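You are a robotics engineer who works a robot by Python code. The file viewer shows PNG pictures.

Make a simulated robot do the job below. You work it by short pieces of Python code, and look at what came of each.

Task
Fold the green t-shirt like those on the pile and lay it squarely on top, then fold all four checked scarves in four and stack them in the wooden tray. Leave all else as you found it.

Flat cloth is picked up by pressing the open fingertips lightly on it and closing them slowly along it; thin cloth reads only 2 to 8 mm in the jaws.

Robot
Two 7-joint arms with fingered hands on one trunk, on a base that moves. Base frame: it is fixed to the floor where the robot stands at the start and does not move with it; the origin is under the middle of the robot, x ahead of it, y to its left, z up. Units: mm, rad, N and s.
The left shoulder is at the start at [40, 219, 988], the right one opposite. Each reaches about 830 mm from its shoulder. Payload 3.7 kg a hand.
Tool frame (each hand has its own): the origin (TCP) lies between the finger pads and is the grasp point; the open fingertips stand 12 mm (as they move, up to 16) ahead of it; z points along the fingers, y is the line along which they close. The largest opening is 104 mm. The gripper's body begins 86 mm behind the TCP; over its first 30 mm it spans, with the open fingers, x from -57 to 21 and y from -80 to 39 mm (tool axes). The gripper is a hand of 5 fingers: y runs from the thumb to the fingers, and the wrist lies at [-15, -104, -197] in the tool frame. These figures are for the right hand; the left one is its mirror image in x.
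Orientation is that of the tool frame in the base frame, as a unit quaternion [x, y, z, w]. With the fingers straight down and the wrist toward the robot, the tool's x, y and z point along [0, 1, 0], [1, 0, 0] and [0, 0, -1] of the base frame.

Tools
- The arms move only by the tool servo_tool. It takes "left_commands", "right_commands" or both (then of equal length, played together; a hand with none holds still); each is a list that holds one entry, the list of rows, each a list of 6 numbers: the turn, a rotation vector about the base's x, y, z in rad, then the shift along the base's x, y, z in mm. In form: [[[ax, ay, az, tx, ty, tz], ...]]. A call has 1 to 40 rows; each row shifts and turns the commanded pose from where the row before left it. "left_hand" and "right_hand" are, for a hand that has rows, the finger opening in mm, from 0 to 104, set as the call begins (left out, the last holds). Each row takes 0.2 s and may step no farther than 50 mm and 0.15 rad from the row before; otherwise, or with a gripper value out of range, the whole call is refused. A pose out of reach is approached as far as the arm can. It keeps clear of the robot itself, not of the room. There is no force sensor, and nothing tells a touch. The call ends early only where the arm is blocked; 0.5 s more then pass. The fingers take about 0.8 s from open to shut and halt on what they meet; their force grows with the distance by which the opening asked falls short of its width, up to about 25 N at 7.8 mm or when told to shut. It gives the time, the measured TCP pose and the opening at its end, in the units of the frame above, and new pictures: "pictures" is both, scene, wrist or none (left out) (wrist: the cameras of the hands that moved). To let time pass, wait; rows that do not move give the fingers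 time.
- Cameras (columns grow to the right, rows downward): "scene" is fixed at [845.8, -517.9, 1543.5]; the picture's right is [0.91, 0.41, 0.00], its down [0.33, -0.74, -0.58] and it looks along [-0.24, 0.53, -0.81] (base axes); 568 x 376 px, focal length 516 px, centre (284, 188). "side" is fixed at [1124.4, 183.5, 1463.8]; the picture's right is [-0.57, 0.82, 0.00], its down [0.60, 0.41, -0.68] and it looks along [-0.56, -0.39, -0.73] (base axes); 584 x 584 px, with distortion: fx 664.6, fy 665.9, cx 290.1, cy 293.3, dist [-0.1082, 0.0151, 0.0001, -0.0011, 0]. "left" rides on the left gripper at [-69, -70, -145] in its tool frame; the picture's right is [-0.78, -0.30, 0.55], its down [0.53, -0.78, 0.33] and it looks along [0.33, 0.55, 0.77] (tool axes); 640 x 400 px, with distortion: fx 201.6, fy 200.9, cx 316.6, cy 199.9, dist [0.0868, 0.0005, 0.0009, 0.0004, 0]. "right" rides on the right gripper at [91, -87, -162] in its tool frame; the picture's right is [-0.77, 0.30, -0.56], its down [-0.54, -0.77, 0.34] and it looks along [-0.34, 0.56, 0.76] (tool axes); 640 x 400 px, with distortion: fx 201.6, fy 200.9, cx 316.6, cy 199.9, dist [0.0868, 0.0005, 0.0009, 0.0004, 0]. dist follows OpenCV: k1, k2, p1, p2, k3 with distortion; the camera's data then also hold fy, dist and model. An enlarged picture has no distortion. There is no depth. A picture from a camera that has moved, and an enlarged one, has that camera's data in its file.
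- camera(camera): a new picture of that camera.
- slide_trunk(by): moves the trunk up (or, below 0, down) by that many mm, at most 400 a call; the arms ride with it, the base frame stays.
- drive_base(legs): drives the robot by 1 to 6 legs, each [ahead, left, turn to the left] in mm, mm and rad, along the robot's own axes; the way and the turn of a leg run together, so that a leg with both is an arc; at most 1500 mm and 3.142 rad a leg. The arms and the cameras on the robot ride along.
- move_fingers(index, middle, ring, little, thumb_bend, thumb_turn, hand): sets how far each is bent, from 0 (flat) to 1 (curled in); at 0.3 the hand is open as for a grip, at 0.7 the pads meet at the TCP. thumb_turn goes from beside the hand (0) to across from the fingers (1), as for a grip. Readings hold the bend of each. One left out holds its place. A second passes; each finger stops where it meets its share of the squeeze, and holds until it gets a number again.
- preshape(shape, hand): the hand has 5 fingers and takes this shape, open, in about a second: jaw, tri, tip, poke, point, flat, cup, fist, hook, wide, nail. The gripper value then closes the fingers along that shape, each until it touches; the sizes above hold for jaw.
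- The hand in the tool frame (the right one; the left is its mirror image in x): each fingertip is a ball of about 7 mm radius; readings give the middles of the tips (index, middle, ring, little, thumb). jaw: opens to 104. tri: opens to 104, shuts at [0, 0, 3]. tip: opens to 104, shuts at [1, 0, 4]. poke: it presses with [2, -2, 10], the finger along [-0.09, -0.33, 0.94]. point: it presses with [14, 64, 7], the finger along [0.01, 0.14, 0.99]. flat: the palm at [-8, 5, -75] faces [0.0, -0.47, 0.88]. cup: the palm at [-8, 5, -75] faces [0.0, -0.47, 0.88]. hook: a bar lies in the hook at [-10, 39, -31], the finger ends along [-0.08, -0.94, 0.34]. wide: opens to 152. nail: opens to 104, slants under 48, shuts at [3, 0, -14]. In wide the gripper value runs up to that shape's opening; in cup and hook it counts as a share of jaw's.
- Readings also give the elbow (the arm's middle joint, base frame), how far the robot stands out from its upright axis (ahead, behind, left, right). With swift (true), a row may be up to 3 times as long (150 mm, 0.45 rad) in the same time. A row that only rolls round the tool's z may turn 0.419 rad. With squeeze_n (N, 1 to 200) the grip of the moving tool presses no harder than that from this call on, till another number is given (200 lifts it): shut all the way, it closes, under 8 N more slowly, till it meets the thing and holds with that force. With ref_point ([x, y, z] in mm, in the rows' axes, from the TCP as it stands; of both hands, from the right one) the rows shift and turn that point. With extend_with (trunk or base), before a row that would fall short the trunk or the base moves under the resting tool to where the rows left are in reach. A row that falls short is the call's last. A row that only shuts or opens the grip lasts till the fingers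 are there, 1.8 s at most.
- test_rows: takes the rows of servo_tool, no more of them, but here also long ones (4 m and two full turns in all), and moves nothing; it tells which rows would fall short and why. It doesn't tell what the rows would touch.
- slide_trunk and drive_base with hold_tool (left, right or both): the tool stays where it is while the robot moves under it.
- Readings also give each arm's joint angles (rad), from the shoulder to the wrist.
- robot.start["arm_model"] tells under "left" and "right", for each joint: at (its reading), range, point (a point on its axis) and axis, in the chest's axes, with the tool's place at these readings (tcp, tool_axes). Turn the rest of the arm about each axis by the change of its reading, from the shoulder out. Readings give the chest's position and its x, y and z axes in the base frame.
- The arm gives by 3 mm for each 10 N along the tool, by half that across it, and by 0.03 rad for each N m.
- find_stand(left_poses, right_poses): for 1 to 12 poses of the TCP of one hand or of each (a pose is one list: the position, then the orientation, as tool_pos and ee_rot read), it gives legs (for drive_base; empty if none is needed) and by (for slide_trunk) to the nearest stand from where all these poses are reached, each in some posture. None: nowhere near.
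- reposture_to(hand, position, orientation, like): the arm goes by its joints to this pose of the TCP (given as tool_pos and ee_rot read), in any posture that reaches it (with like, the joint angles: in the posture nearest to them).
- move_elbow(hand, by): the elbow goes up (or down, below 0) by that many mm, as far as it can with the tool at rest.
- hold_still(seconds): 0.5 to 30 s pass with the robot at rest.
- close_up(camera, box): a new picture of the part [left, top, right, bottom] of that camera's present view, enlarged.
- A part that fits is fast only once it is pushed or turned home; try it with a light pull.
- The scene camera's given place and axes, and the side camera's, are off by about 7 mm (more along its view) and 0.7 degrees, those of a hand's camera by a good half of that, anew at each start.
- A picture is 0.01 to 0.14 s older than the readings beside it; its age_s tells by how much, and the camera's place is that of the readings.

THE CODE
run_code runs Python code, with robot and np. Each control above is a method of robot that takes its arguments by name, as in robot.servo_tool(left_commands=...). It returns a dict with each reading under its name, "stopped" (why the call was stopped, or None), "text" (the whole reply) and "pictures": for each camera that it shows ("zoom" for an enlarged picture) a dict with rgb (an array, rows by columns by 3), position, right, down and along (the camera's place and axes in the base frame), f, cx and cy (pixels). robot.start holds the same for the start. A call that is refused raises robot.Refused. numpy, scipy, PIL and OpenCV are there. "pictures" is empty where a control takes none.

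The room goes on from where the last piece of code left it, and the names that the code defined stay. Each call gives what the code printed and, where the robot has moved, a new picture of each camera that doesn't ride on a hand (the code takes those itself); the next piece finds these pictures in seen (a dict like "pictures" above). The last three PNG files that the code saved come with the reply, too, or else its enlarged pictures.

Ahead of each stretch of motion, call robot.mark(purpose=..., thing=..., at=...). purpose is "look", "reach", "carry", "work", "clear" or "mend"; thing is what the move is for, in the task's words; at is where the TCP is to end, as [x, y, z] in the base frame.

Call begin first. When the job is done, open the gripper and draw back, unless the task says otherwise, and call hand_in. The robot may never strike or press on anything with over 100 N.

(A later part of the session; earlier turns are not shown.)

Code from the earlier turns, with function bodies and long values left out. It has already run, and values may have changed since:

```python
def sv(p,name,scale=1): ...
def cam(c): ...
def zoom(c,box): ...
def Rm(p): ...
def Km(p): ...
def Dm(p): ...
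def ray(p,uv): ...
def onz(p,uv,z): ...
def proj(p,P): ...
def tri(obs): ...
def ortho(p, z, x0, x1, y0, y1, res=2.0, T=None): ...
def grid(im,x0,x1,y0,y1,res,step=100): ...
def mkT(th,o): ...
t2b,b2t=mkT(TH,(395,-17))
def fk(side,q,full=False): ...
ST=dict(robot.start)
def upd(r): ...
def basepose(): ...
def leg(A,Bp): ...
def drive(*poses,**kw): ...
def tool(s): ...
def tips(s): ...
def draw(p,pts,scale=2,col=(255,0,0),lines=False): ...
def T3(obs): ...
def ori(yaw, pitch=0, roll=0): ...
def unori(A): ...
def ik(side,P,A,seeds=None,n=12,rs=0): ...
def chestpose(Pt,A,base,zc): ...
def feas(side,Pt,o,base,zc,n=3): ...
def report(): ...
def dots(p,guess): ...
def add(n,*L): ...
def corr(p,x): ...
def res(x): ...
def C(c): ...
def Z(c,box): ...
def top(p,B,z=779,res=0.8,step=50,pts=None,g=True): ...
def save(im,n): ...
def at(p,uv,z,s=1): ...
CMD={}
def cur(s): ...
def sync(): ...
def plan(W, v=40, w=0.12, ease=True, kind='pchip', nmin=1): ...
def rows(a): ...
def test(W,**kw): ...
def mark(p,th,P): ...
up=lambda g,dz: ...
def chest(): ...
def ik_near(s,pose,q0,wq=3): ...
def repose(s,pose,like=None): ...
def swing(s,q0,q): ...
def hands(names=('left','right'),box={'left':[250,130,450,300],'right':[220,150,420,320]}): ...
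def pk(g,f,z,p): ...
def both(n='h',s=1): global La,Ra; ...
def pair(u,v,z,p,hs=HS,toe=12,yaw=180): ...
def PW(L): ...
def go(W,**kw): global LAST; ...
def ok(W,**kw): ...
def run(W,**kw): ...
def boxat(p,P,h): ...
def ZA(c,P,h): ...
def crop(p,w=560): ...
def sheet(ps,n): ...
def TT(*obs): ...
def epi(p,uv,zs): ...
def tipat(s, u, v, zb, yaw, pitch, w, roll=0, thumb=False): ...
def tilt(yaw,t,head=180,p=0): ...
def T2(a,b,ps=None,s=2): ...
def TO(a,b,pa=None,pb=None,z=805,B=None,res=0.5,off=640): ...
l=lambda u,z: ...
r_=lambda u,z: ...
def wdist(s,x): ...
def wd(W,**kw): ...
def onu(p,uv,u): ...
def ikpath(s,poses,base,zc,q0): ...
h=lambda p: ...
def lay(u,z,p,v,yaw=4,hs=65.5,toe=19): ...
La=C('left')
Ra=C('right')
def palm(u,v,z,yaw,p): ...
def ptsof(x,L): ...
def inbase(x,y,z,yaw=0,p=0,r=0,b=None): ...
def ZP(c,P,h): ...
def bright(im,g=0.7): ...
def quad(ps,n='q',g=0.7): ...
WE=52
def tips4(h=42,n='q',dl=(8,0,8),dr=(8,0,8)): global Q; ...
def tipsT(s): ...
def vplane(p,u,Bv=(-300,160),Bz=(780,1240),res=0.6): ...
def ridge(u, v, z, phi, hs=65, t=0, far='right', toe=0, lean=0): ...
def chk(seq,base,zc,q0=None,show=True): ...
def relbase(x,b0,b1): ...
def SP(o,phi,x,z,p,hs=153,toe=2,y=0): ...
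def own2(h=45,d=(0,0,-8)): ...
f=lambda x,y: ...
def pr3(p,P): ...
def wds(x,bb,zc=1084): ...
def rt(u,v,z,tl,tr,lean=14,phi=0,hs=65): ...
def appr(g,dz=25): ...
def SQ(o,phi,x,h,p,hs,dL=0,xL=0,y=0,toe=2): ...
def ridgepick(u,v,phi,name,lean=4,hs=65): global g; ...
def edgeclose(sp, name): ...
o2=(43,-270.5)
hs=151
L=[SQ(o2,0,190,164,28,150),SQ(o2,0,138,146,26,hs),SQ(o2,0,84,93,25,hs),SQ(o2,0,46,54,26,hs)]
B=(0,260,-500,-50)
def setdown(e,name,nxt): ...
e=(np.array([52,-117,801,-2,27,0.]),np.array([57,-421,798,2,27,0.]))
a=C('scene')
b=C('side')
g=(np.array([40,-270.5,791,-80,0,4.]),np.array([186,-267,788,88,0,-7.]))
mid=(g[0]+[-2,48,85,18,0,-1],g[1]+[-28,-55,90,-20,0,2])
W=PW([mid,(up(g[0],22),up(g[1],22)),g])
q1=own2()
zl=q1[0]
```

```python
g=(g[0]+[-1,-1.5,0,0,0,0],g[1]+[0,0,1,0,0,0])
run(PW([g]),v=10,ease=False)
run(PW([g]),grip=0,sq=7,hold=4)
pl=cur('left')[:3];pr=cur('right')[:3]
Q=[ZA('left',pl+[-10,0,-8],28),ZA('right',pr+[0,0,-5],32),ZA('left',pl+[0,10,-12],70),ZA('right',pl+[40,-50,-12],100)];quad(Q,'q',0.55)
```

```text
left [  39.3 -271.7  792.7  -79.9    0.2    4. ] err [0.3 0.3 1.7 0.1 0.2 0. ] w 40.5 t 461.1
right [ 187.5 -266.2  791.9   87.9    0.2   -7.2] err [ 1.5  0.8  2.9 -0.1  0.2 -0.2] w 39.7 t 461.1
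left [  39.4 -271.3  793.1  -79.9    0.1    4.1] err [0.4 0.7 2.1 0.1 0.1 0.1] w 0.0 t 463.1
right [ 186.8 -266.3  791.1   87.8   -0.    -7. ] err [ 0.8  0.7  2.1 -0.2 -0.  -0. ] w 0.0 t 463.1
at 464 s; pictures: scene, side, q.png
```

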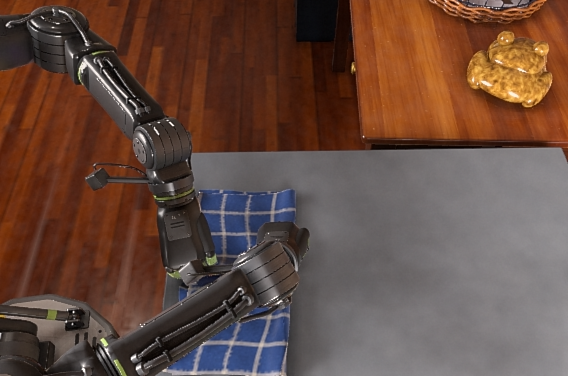

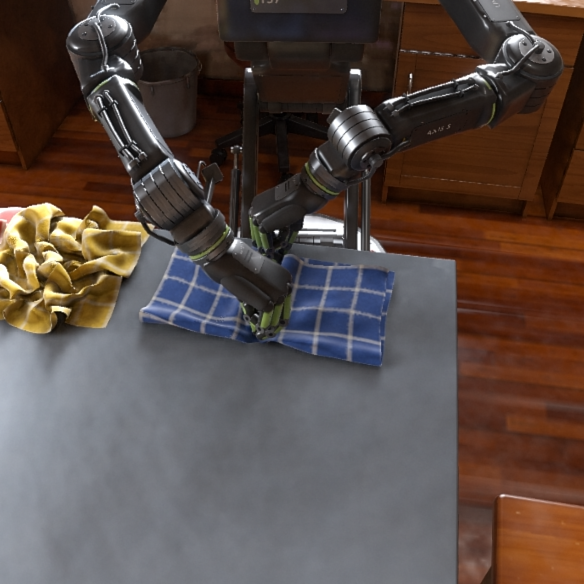

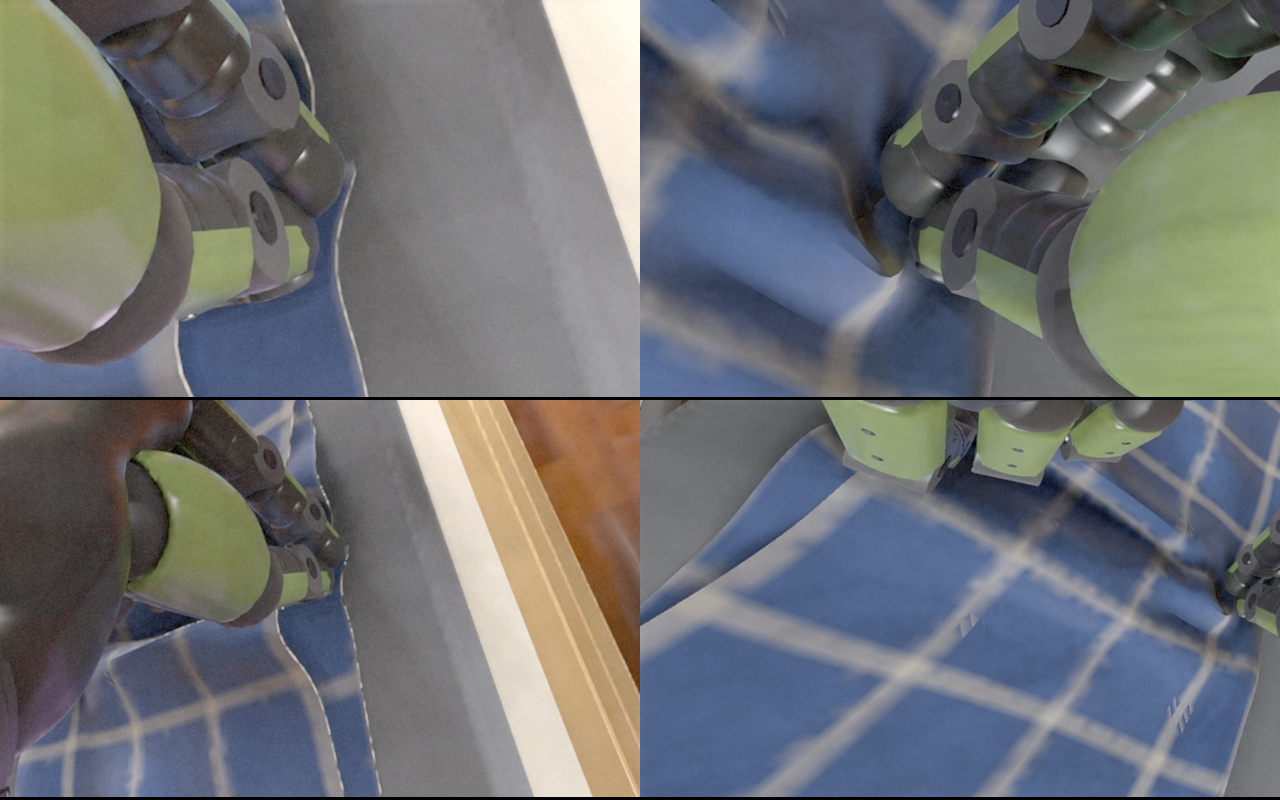

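```python
sheet([ZA('side',(186,-267,795),40),ZA('side',(60,-272,795),45)],'a')
Q=[ZA('left',pl+[-3,0,-5],14),ZA('right',pr+[-10,0,-5],45),ZA('scene',(60,-272,790),35),ZA('left',pl+[90,10,-5],50)];quad(Q,'q',0.5)
print(ST['left_fingertips'],ST['right_fingertips'])
```

```text
a offsets [  0 584]
[[-9.1, -0.4, 3.0], [8.8, 0.5, 5.0], [25.9, -6.7, -55.1], [36.1, -7.8, -62.5], [1.9, -8.9, 3.8]] [[9.6, 3.5, 3.9], [-9.7, 0.9, 5.3], [-25.0, -6.4, -55.4], [-37.5, -7.9, -62.5], [-0.3, -7.0, 4.5]]
at 464 s; pictures: a.png, q.png
```

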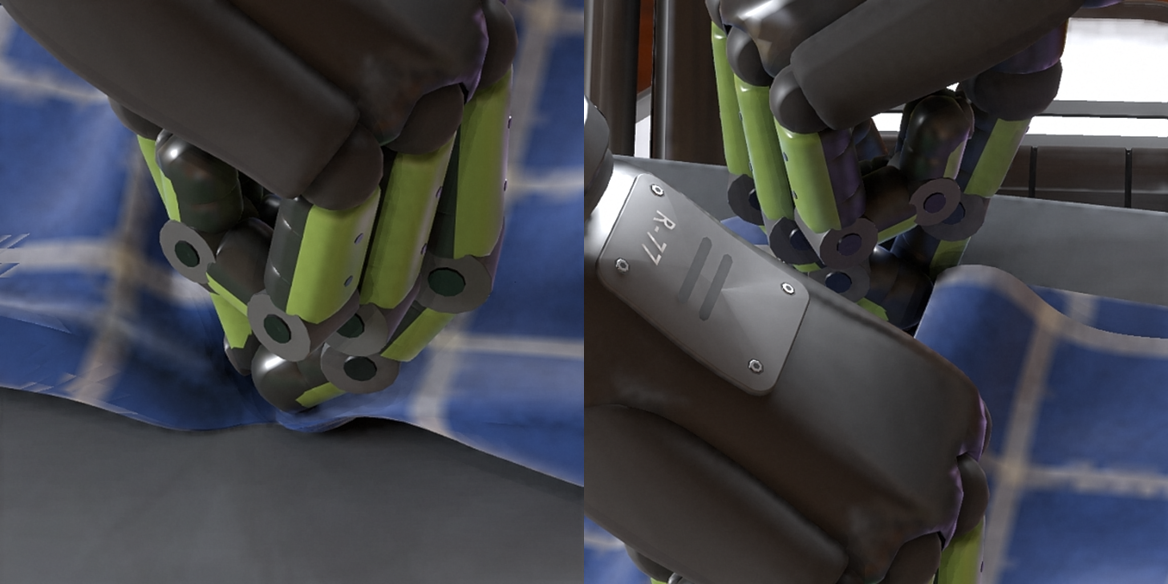

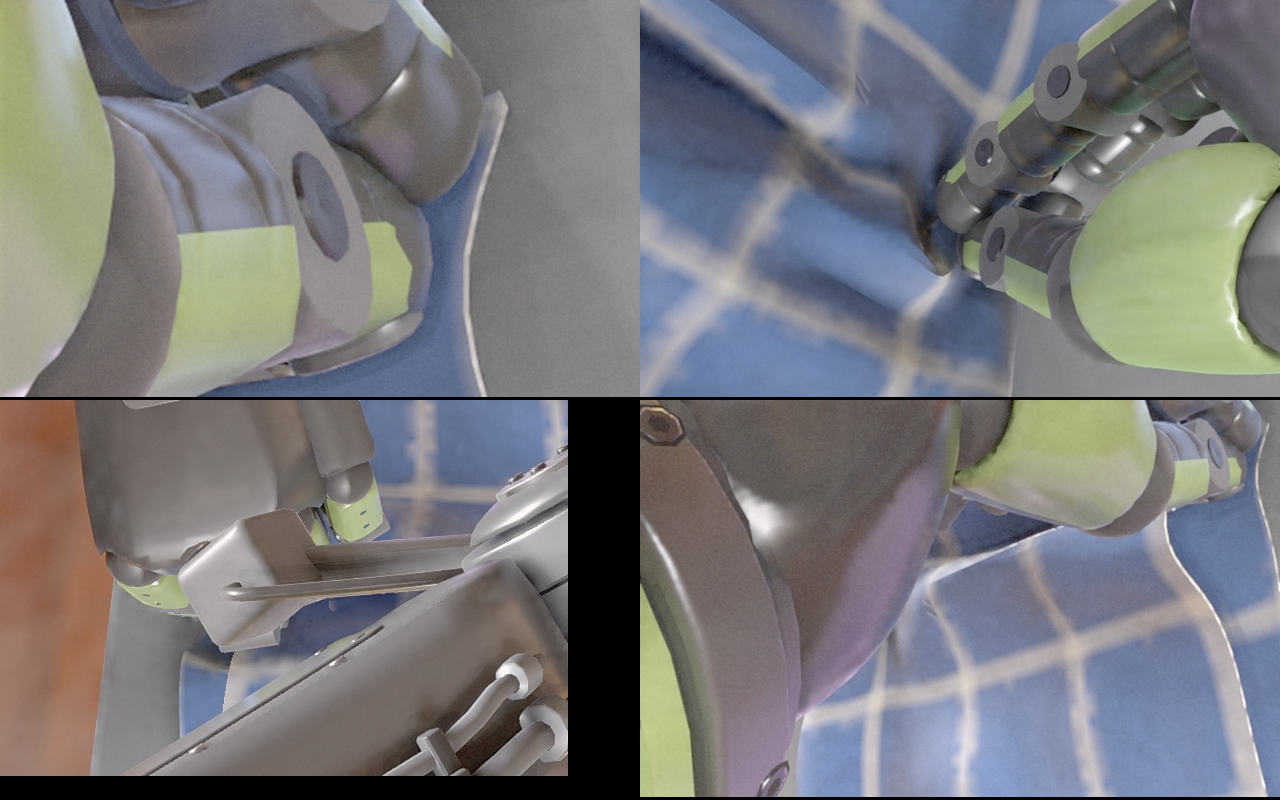

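```python
mark('mend','blue checked scarf',g[0])
run(PW([g]),grip=42,sq=12,hold=2)
pl=cur('left')[:3];pr=cur('right')[:3]
Q=own2()+[ZA('left',pl+[30,20,-12],80),ZA('right',pl+[60,-40,-12],100)];quad(Q,'q',0.55)
b=ZA('side',(115,-270,785),150);B=(0,260,-500,-50);save(top(b,B,z=780,res=0.6),'o')
def tipz(s):
    A=ori(*cur(s)[3:]);return np.array([b2t(t2b(cur(s)[:3])+A@np.array(l,float)) for l in ST[s+'_fingertips']])[[0,1,4]].round(1)
print(tipz('left'),tipz('right'))
```

```text
left [  39.2 -272.2  792.2  -80.     0.2    3.9] err [ 0.2 -0.2  1.2 -0.   0.2 -0.1] w 42.0 t 466.2
right [ 187.1 -266.8  790.6   87.9    0.2   -6.9] err [ 1.1  0.2  1.6 -0.1  0.2  0.1] w 36.1 t 466.2
[[  35.1 -300.8  787.4]
 [  53.5 -298.   789.2]
 [  34.8 -243.7  788.5]] [[ 179.8 -240.9  786.9]
 [ 197.2 -241.1  789. ]
 [ 186.8 -290.7  786.9]]
at 466 s; pictures: scene, side, q.png, o.png
```

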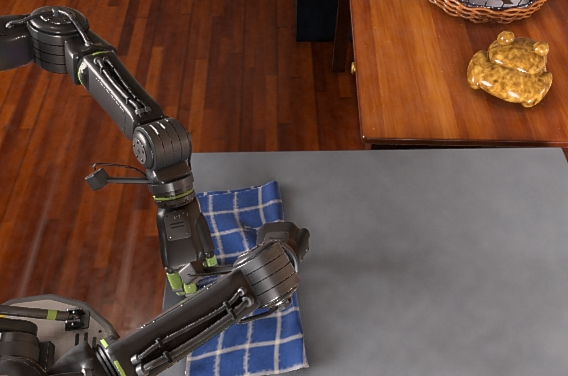

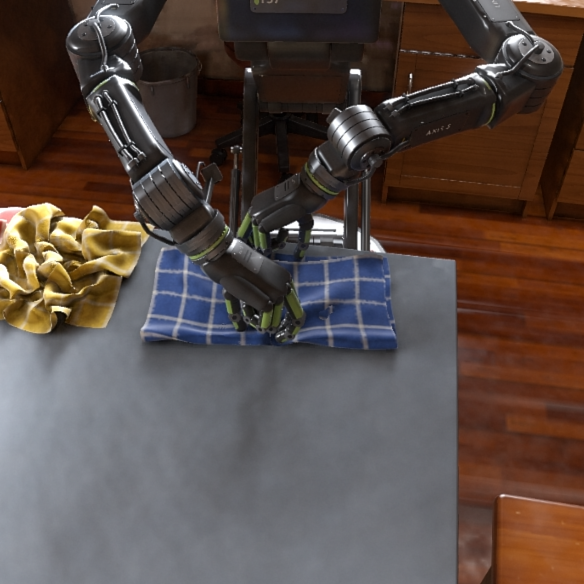

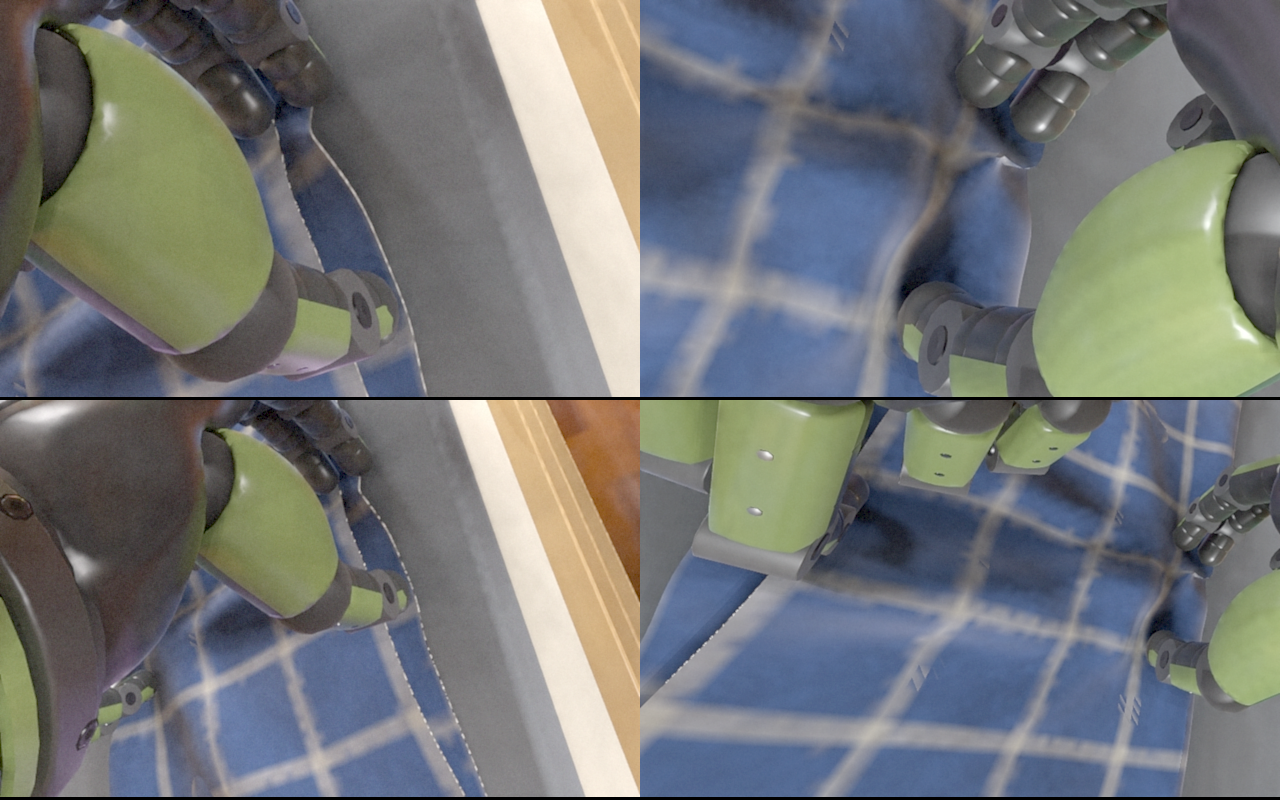

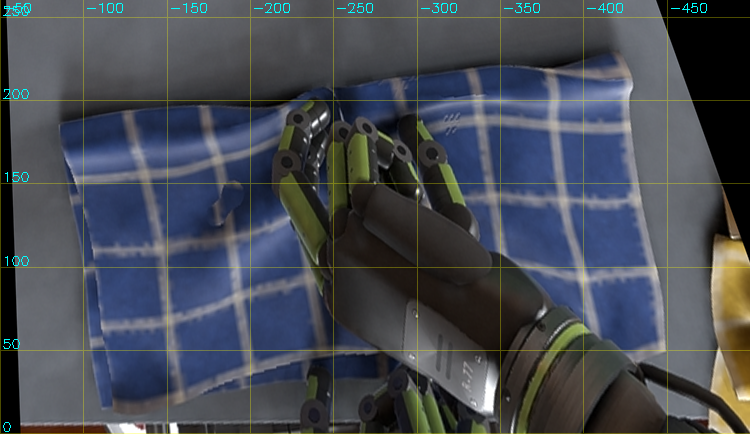

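```python
run(PW([(up(g[0],45),up(g[1],45))]),v=18)
both();B=(0,240,-460,-80)
zl=ZA('left',(90,-250,785),110);zr=ZA('right',(130,-280,785),110);b=ZA('side',(115,-270,785),150)
save(np.vstack([bright(top(zl,B,z=782,res=0.4,step=25),0.6),bright(top(zr,B,z=782,res=0.4,step=25),0.6)]),'p')
save(top(b,B,z=782,res=0.4,step=25),'o')
```

```text
left [  39.  -272.3  836.3  -79.9   -0.1    4. ] err [-0.  -0.3  0.3  0.1 -0.1 -0. ] w 42.8 t 467.6
right [ 186.7 -267.1  833.4   87.9   -0.1   -7. ] err [ 0.7 -0.1 -0.6 -0.1 -0.1  0. ] w 41.4 t 467.6
at 468 s; pictures: scene, side, h.png, p.png, o.png
```

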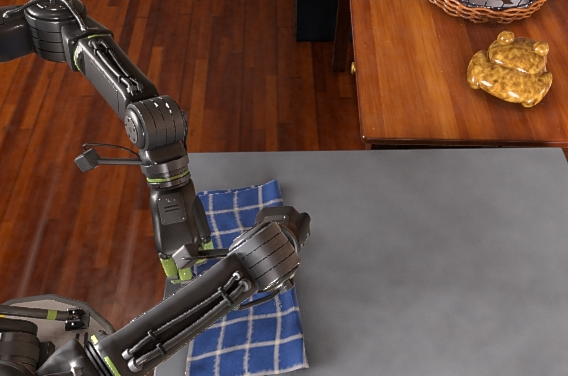

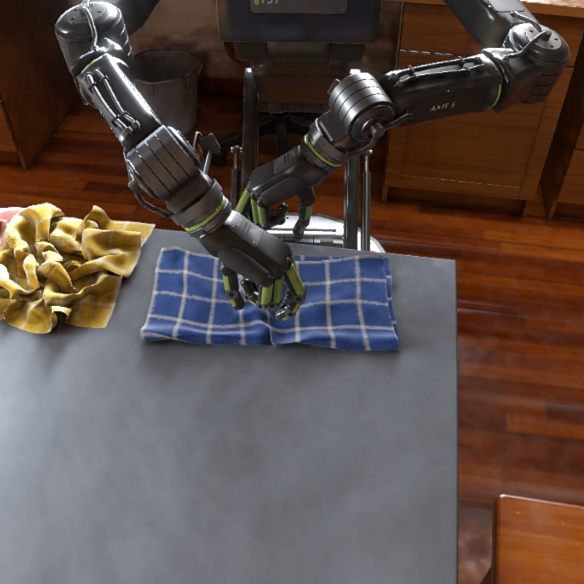

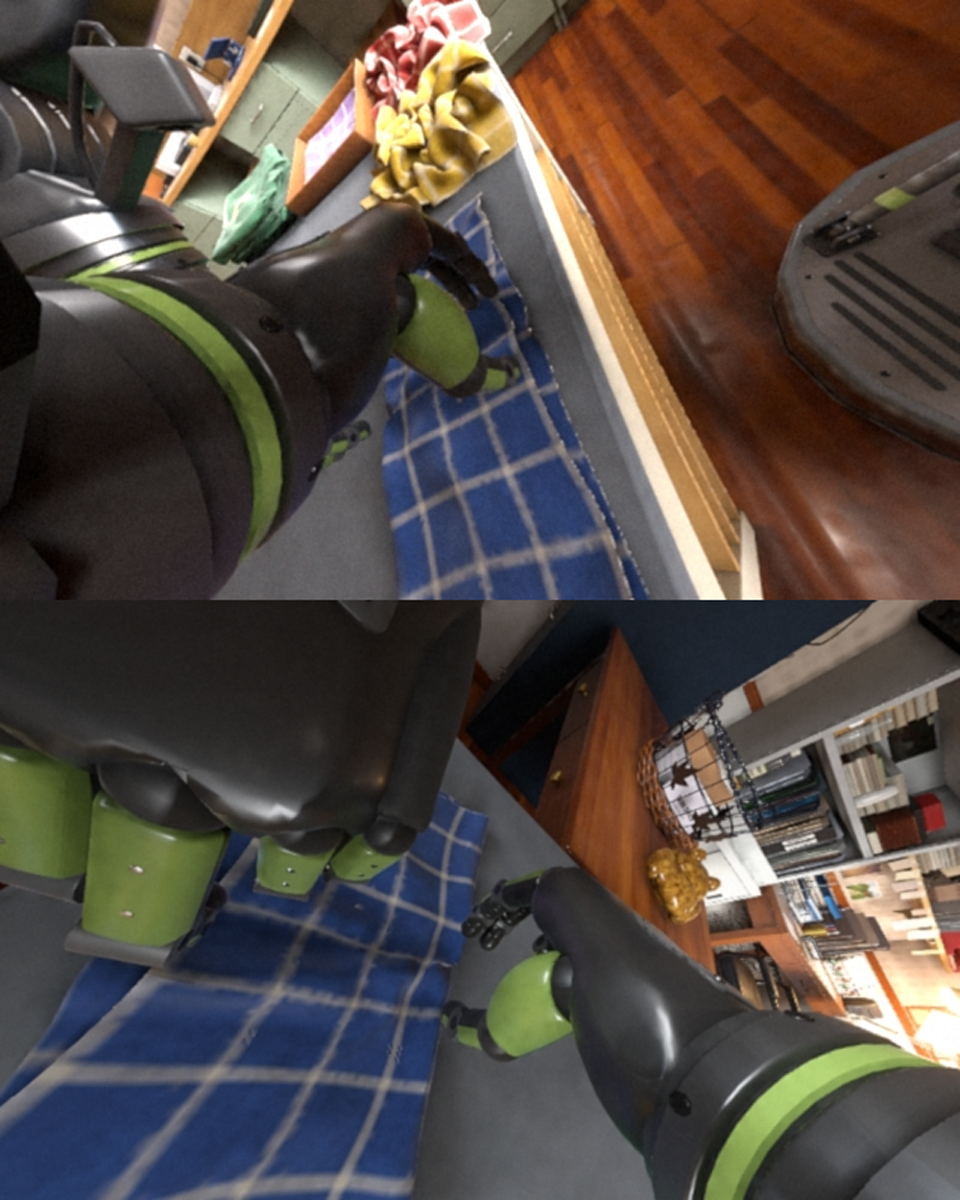

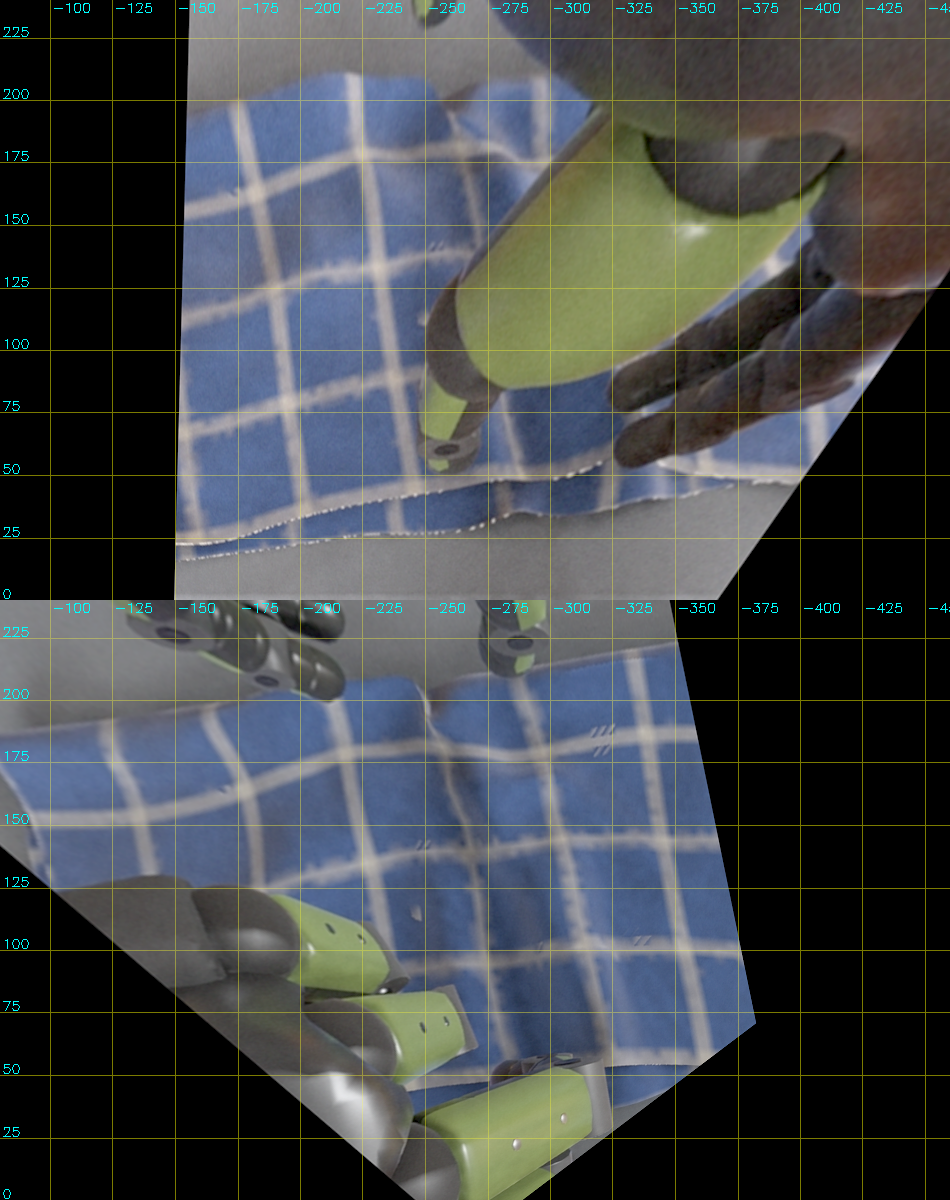

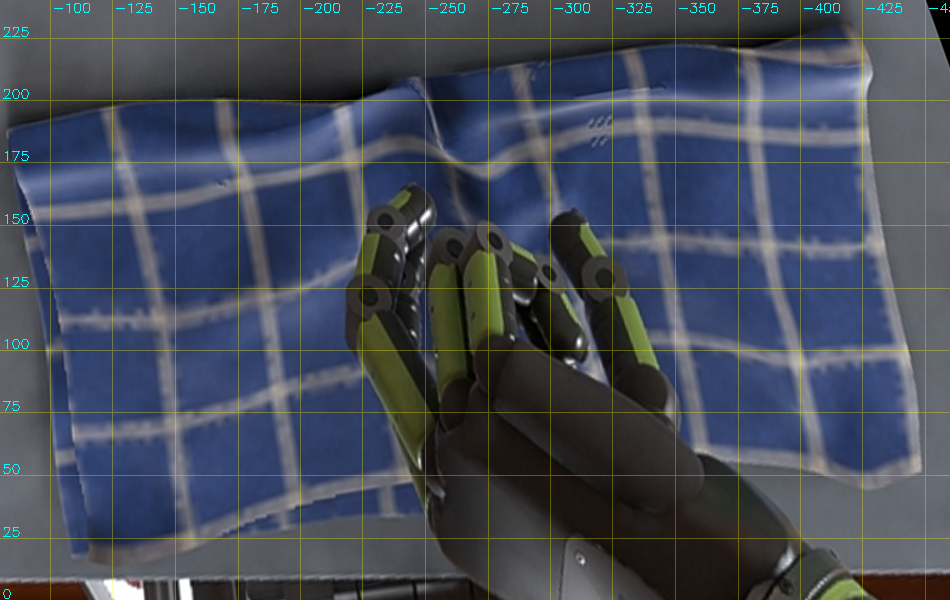

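```python
g=(np.array([44,-283,790,-74,2,1.]),np.array([189,-258,787.5,97,2,-1.]))
mark('mend','blue checked scarf',g[0])
r=drive((-395,-318,11),hold_tool='both');sync()
W=PW([(up(g[0],22),up(g[1],22)),g]);wd(W)
run(PW([(up(g[0],11),up(g[1],11))]),grip=40,v=20)
q1=own2();quad(q1,'q',0.6);print(tipz('left'),tipz('right'))
save(np.hstack([bright(top(q1[0],(15,85,-330,-235),z=780,res=0.14,step=10),0.6),bright(top(q1[1],(160,230,-305,-210),z=785,res=0.14,step=10),0.6)]),'o')
```

```text
base [-395.4 -322.3   11.1] t 469.5
left wrist dist 428 440
right wrist dist 516 562
left [  43.9 -282.8  800.5  -73.9    2.     1. ] err [-0.1  0.2 -0.5  0.1 -0.  -0. ] w 41.2 t 470.4
right [ 188.9 -257.6  798.6   97.     2.2   -0.7] err [-0.1  0.4  0.1 -0.   0.2  0.3] w 39.3 t 470.4
[[  43.4 -311.3  797. ]
 [  59.1 -305.7  796.6]
 [  36.7 -255.9  797. ]] [[ 176.7 -231.9  795.8]
 [ 195.  -229.8  795.6]
 [ 193.1 -285.3  794.3]]
at 470 s; pictures: scene, side, q.png, o.png
```

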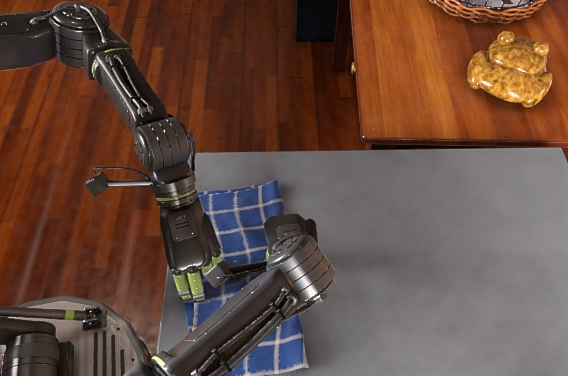

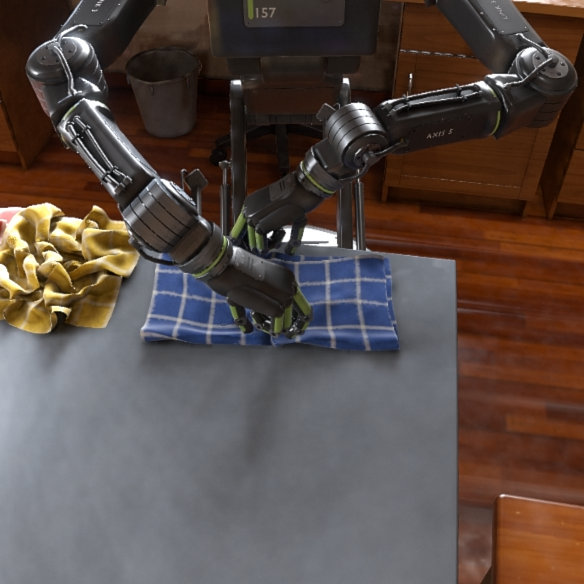

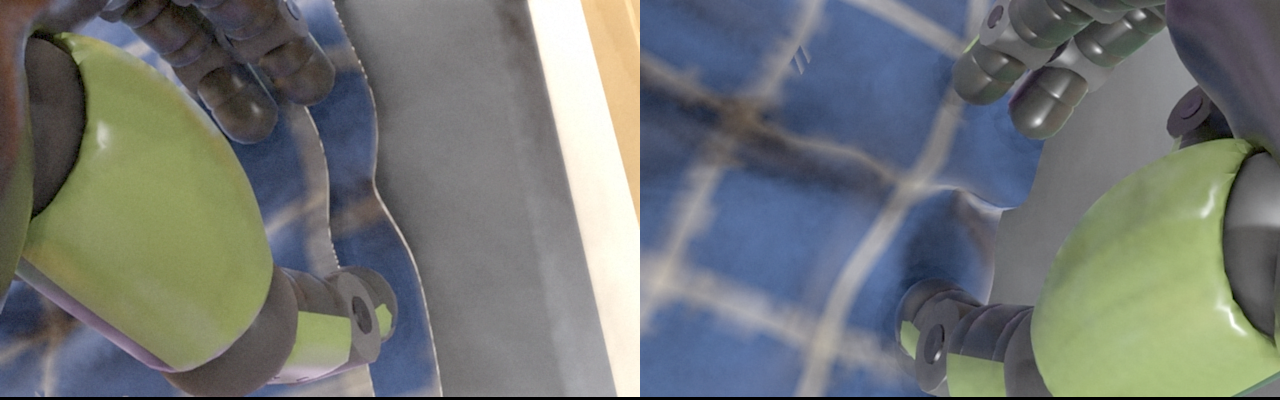

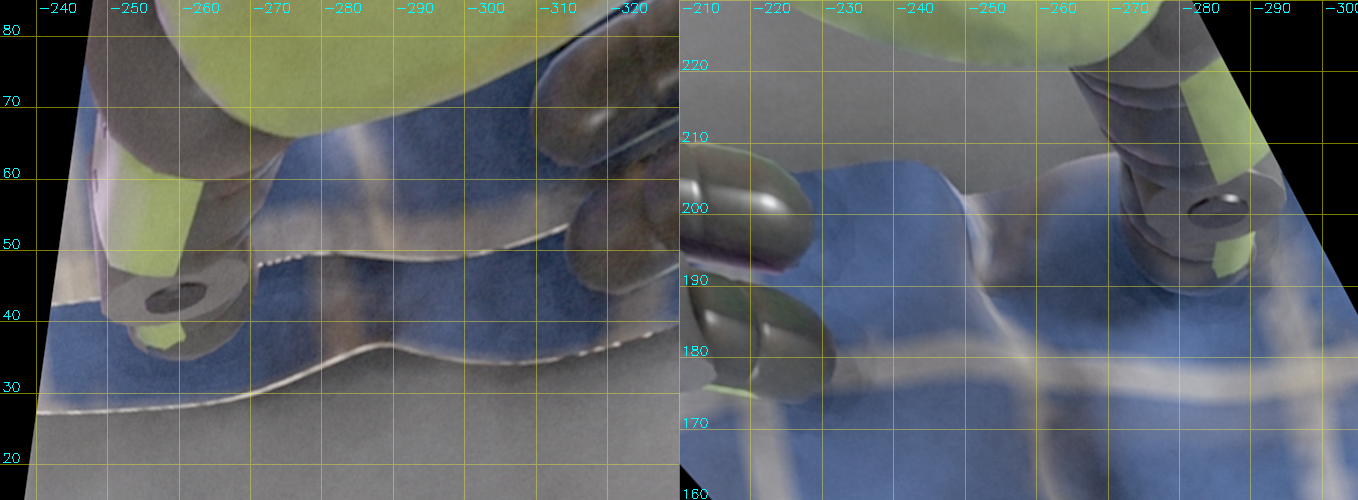

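```python
g=(g[0]+[1.5,-1,0,0,0.5,0],g[1]+[0,0,0,0,-0.5,0])
run(PW([g]),v=10,ease=False)
run(PW([g]),grip=0,sq=8,hold=4)
pl=cur('left')[:3];pr=cur('right')[:3]
Q=[ZA('left',pl+[-10,0,-8],28),ZA('right',pr+[0,0,-5],32),ZA('left',pl+[0,10,-12],70),ZA('right',pl+[40,-50,-12],100)];quad(Q,'q',0.55)
```

```text
left [  45.5 -284.5  793.2  -73.9    2.5    1.1] err [ 0.  -0.5  3.2  0.1  0.   0.1] w 41.4 t 471.2
right [ 189.3 -258.3  790.4   96.9    1.6   -0.8] err [ 0.3 -0.3  2.9 -0.1  0.1  0.2] w 39.5 t 471.2
left [  46.  -284.7  793.4  -73.9    2.5    1.1] err [ 0.5 -0.7  3.4  0.1  0.   0.1] w 0.0 t 472.9
right [ 189.7 -257.7  790.8   96.9    1.6   -0.9] err [ 0.7  0.3  3.3 -0.1  0.1  0.1] w 0.6 t 472.9
at 474 s; pictures: scene, side, q.png
```

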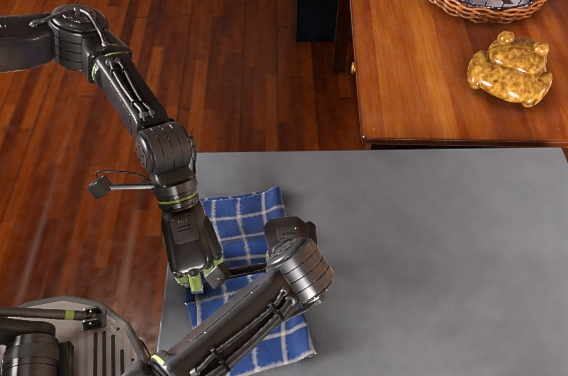

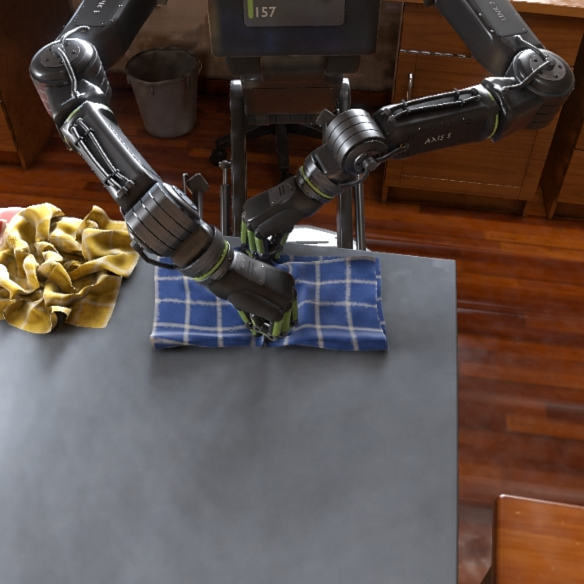

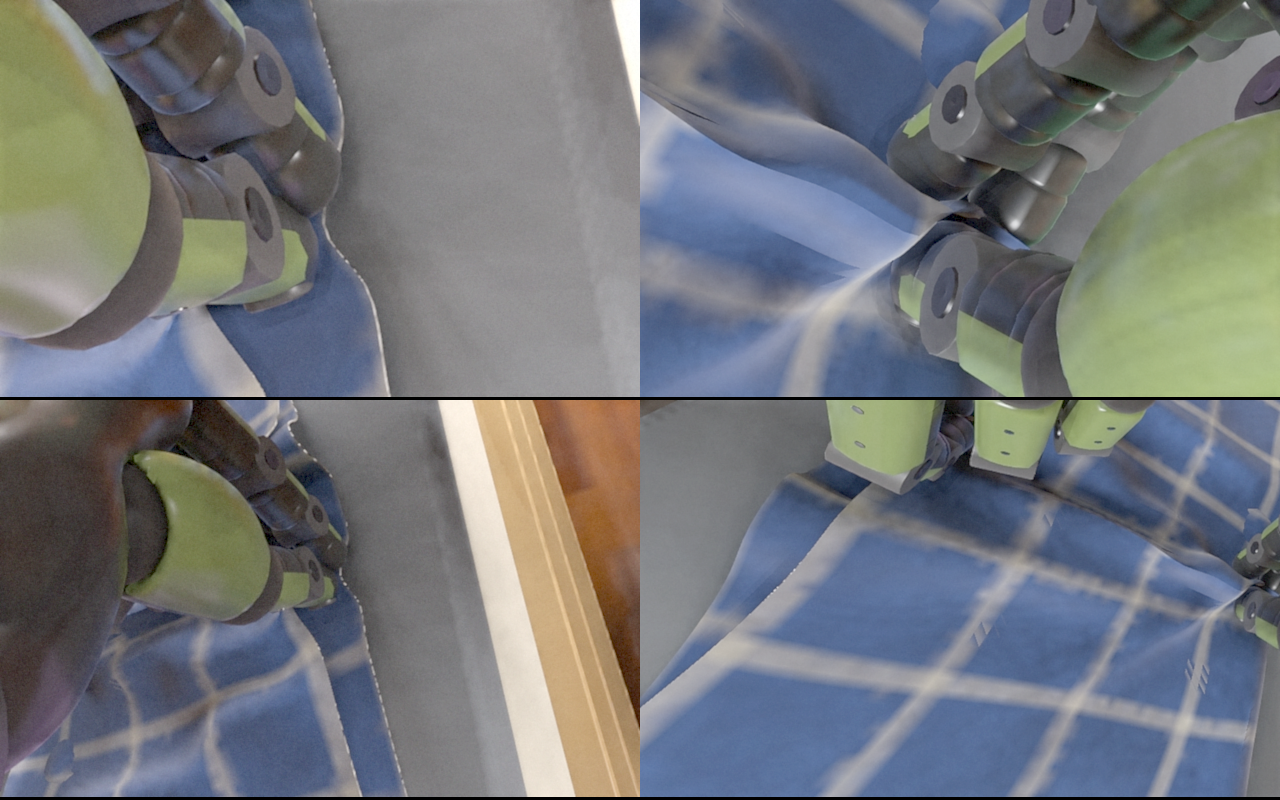

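```python
mark('work','blue checked scarf',up(g[0],220))
run(PW([(up(g[0],25),up(g[1],25))]),grip=0,sq=10,v=10)
pl=cur('left')[:3];pr=cur('right')[:3]
Q=[ZA('left',pl+[-10,0,-12],32),ZA('right',pr+[0,0,-8],36),ZA('left',pl+[0,10,-20],70),ZA('right',pl+[10,-30,-20],80)];quad(Q,'q',0.55)
```

```text
left [  46.  -283.6  815.5  -73.9    2.5    1. ] err [ 0.5  0.4  0.5  0.1 -0.   0. ] w 0.0 t 475.0
right [ 190.  -257.6  812.7   96.9    1.5   -1.1] err [ 1.   0.4  0.2 -0.1 -0.  -0.1] w 0.0 t 475.0
at 475 s; pictures: scene, side, q.png
```

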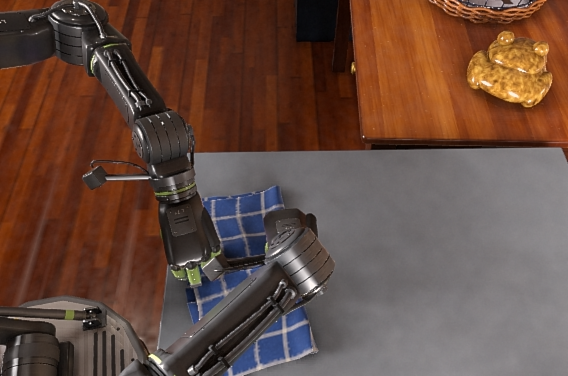

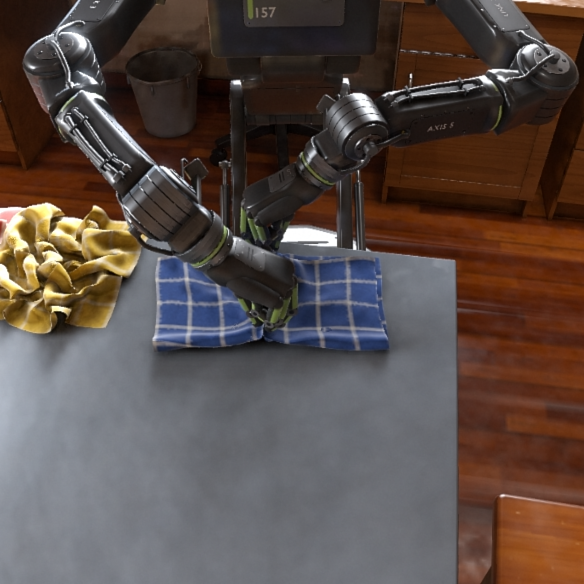

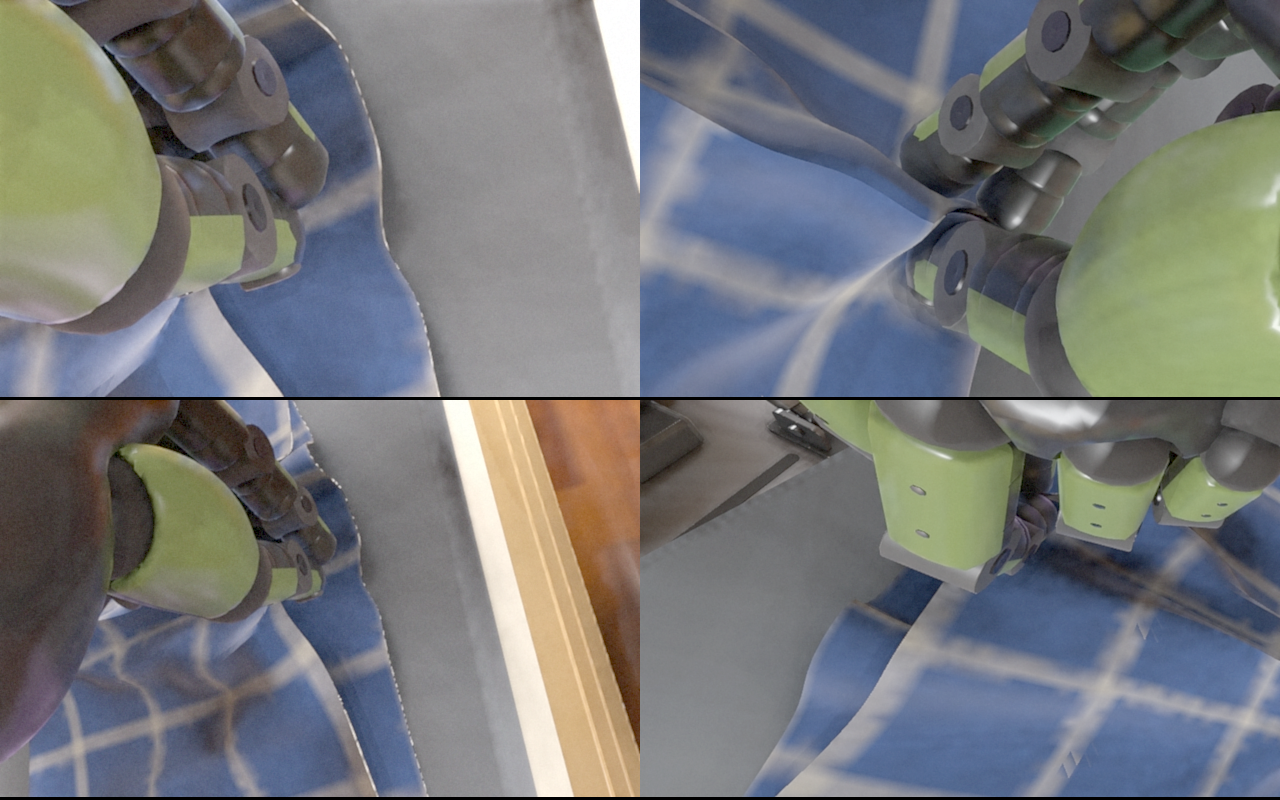

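```python
run(PW([(up(g[0],52),up(g[1],52))]),v=12)
pl=cur('left')[:3];pr=cur('right')[:3]
Q=[ZA('left',pl+[-10,0,-28],42),ZA('right',pr+[-20,0,-15],60),ZA('left',pl+[0,10,-35],85),ZA('right',pl+[10,-30,-40],95)];quad(Q,'q',0.55)
sheet([ZA('scene',(70,-272,800),70),ZA('side',(110,-272,800),130)],'a')
```

```text
left [  45.6 -284.   841.1  -73.9    2.5    1. ] err [ 0.1  0.  -0.9  0.1 -0.   0. ] w 0.0 t 476.1
right [ 189.6 -258.1  839.5   96.9    1.5   -1.1] err [ 0.6 -0.1  0.  -0.1 -0.  -0.1] w 0.0 t 476.1
a offsets [  0 568]
at 476 s; pictures: scene, side, q.png, a.png
```

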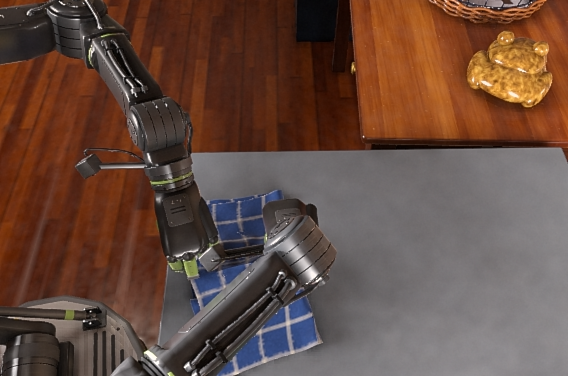

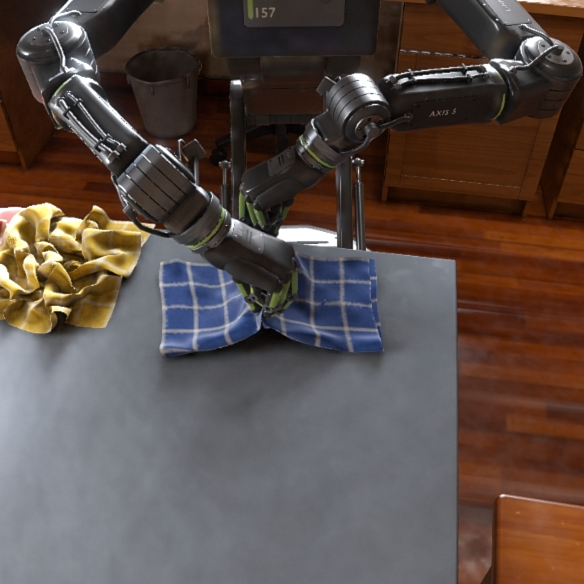

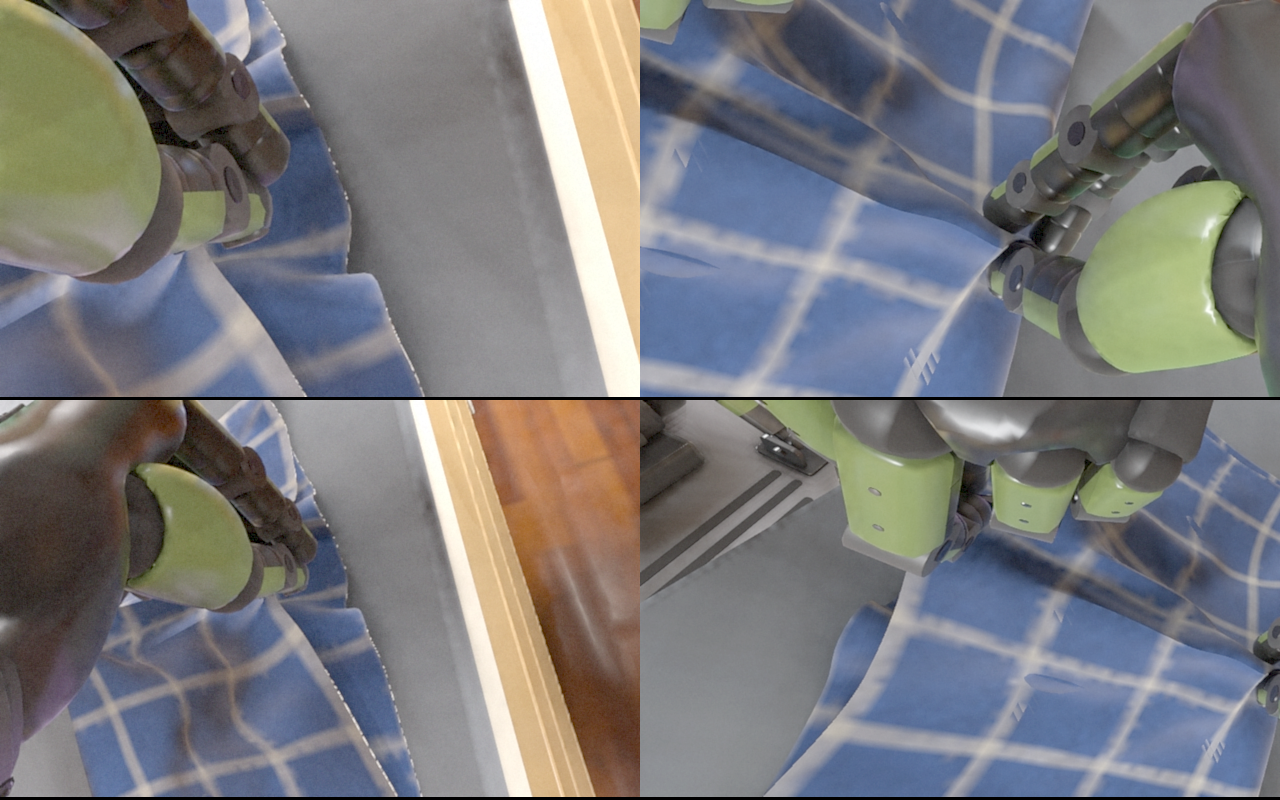

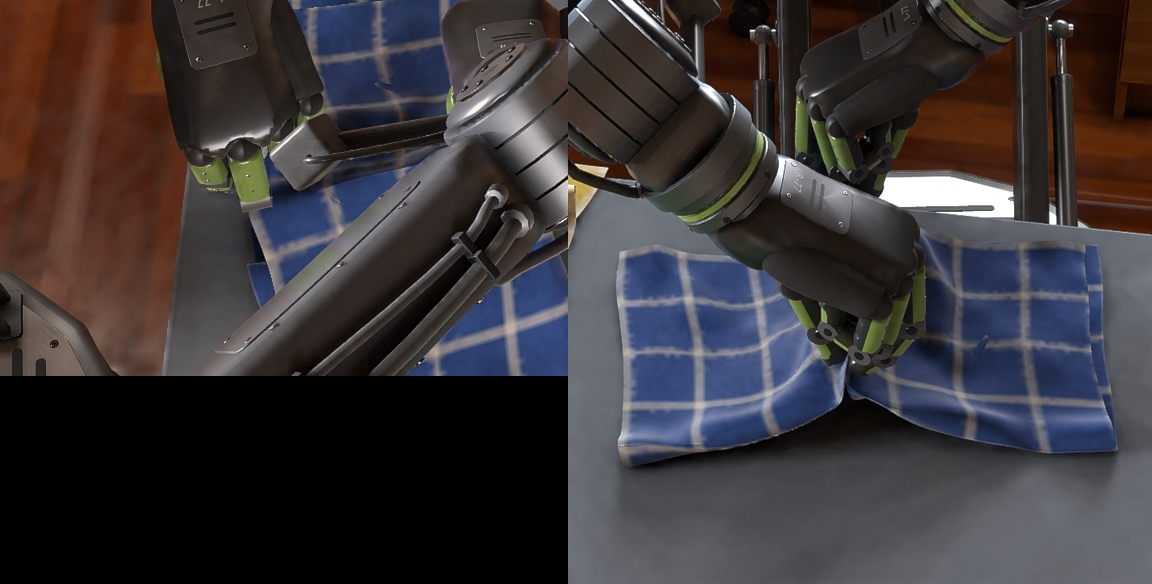

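```python
l1=CMD['left']+[-44,0,-24,0,0,0];r1=CMD['right']+[-44,0,-24,0,0,0]
mark('mend','blue checked scarf',l1)
run(PW([(l1,r1)]),v=14)
l2=np.array([-14,-262,868,-50,14,0.]);l3=np.array([-12,-275,850,-12,36,0.])
W={'left':[l1+[-10,2,14,2,2,0],l2,l3]};wd(W)
run({'left':[l1+[-3,0,2,0,0,0]]},grip=40,hold=1)
run(W,grip=WE,v=26,w=0.14)
both();B=(-40,200,-470,-90)
zl=ZA('left',(30,-284,785),75);b=ZA('side',(70,-270,785),150)
quad([zl,ZA('right',(20,-284,785),80)],'q',0.55)
save(np.vstack([bright(top(La,B,z=780,res=0.4,step=25),0.6),top(b,B,z=780,res=0.4,step=25)]),'o')
```

```text
left [   1.3 -284.3  817.5  -73.7    2.3    1. ] err [-0.2 -0.3 -0.5  0.3 -0.2 -0. ] w 0.0 t 477.5
right [ 144.8 -258.7  815.7   96.9    1.4   -1.1] err [-0.2 -0.7  0.2 -0.1 -0.1 -0.1] w 0.0 t 477.5
left wrist dist 254 393
left [  -0.8 -283.9  819.4  -73.7    2.3    1. ] err [ 0.7  0.1 -0.6  0.3 -0.2 -0. ] w 34.9 t 478.4
left [ -11.7 -274.5  850.1  -12.    36.1   -0. ] err [ 0.3  0.5  0.1 -0.   0.1 -0. ] w 51.0 t 481.0
at 481 s; pictures: scene, side, h.png, q.png, o.png
```

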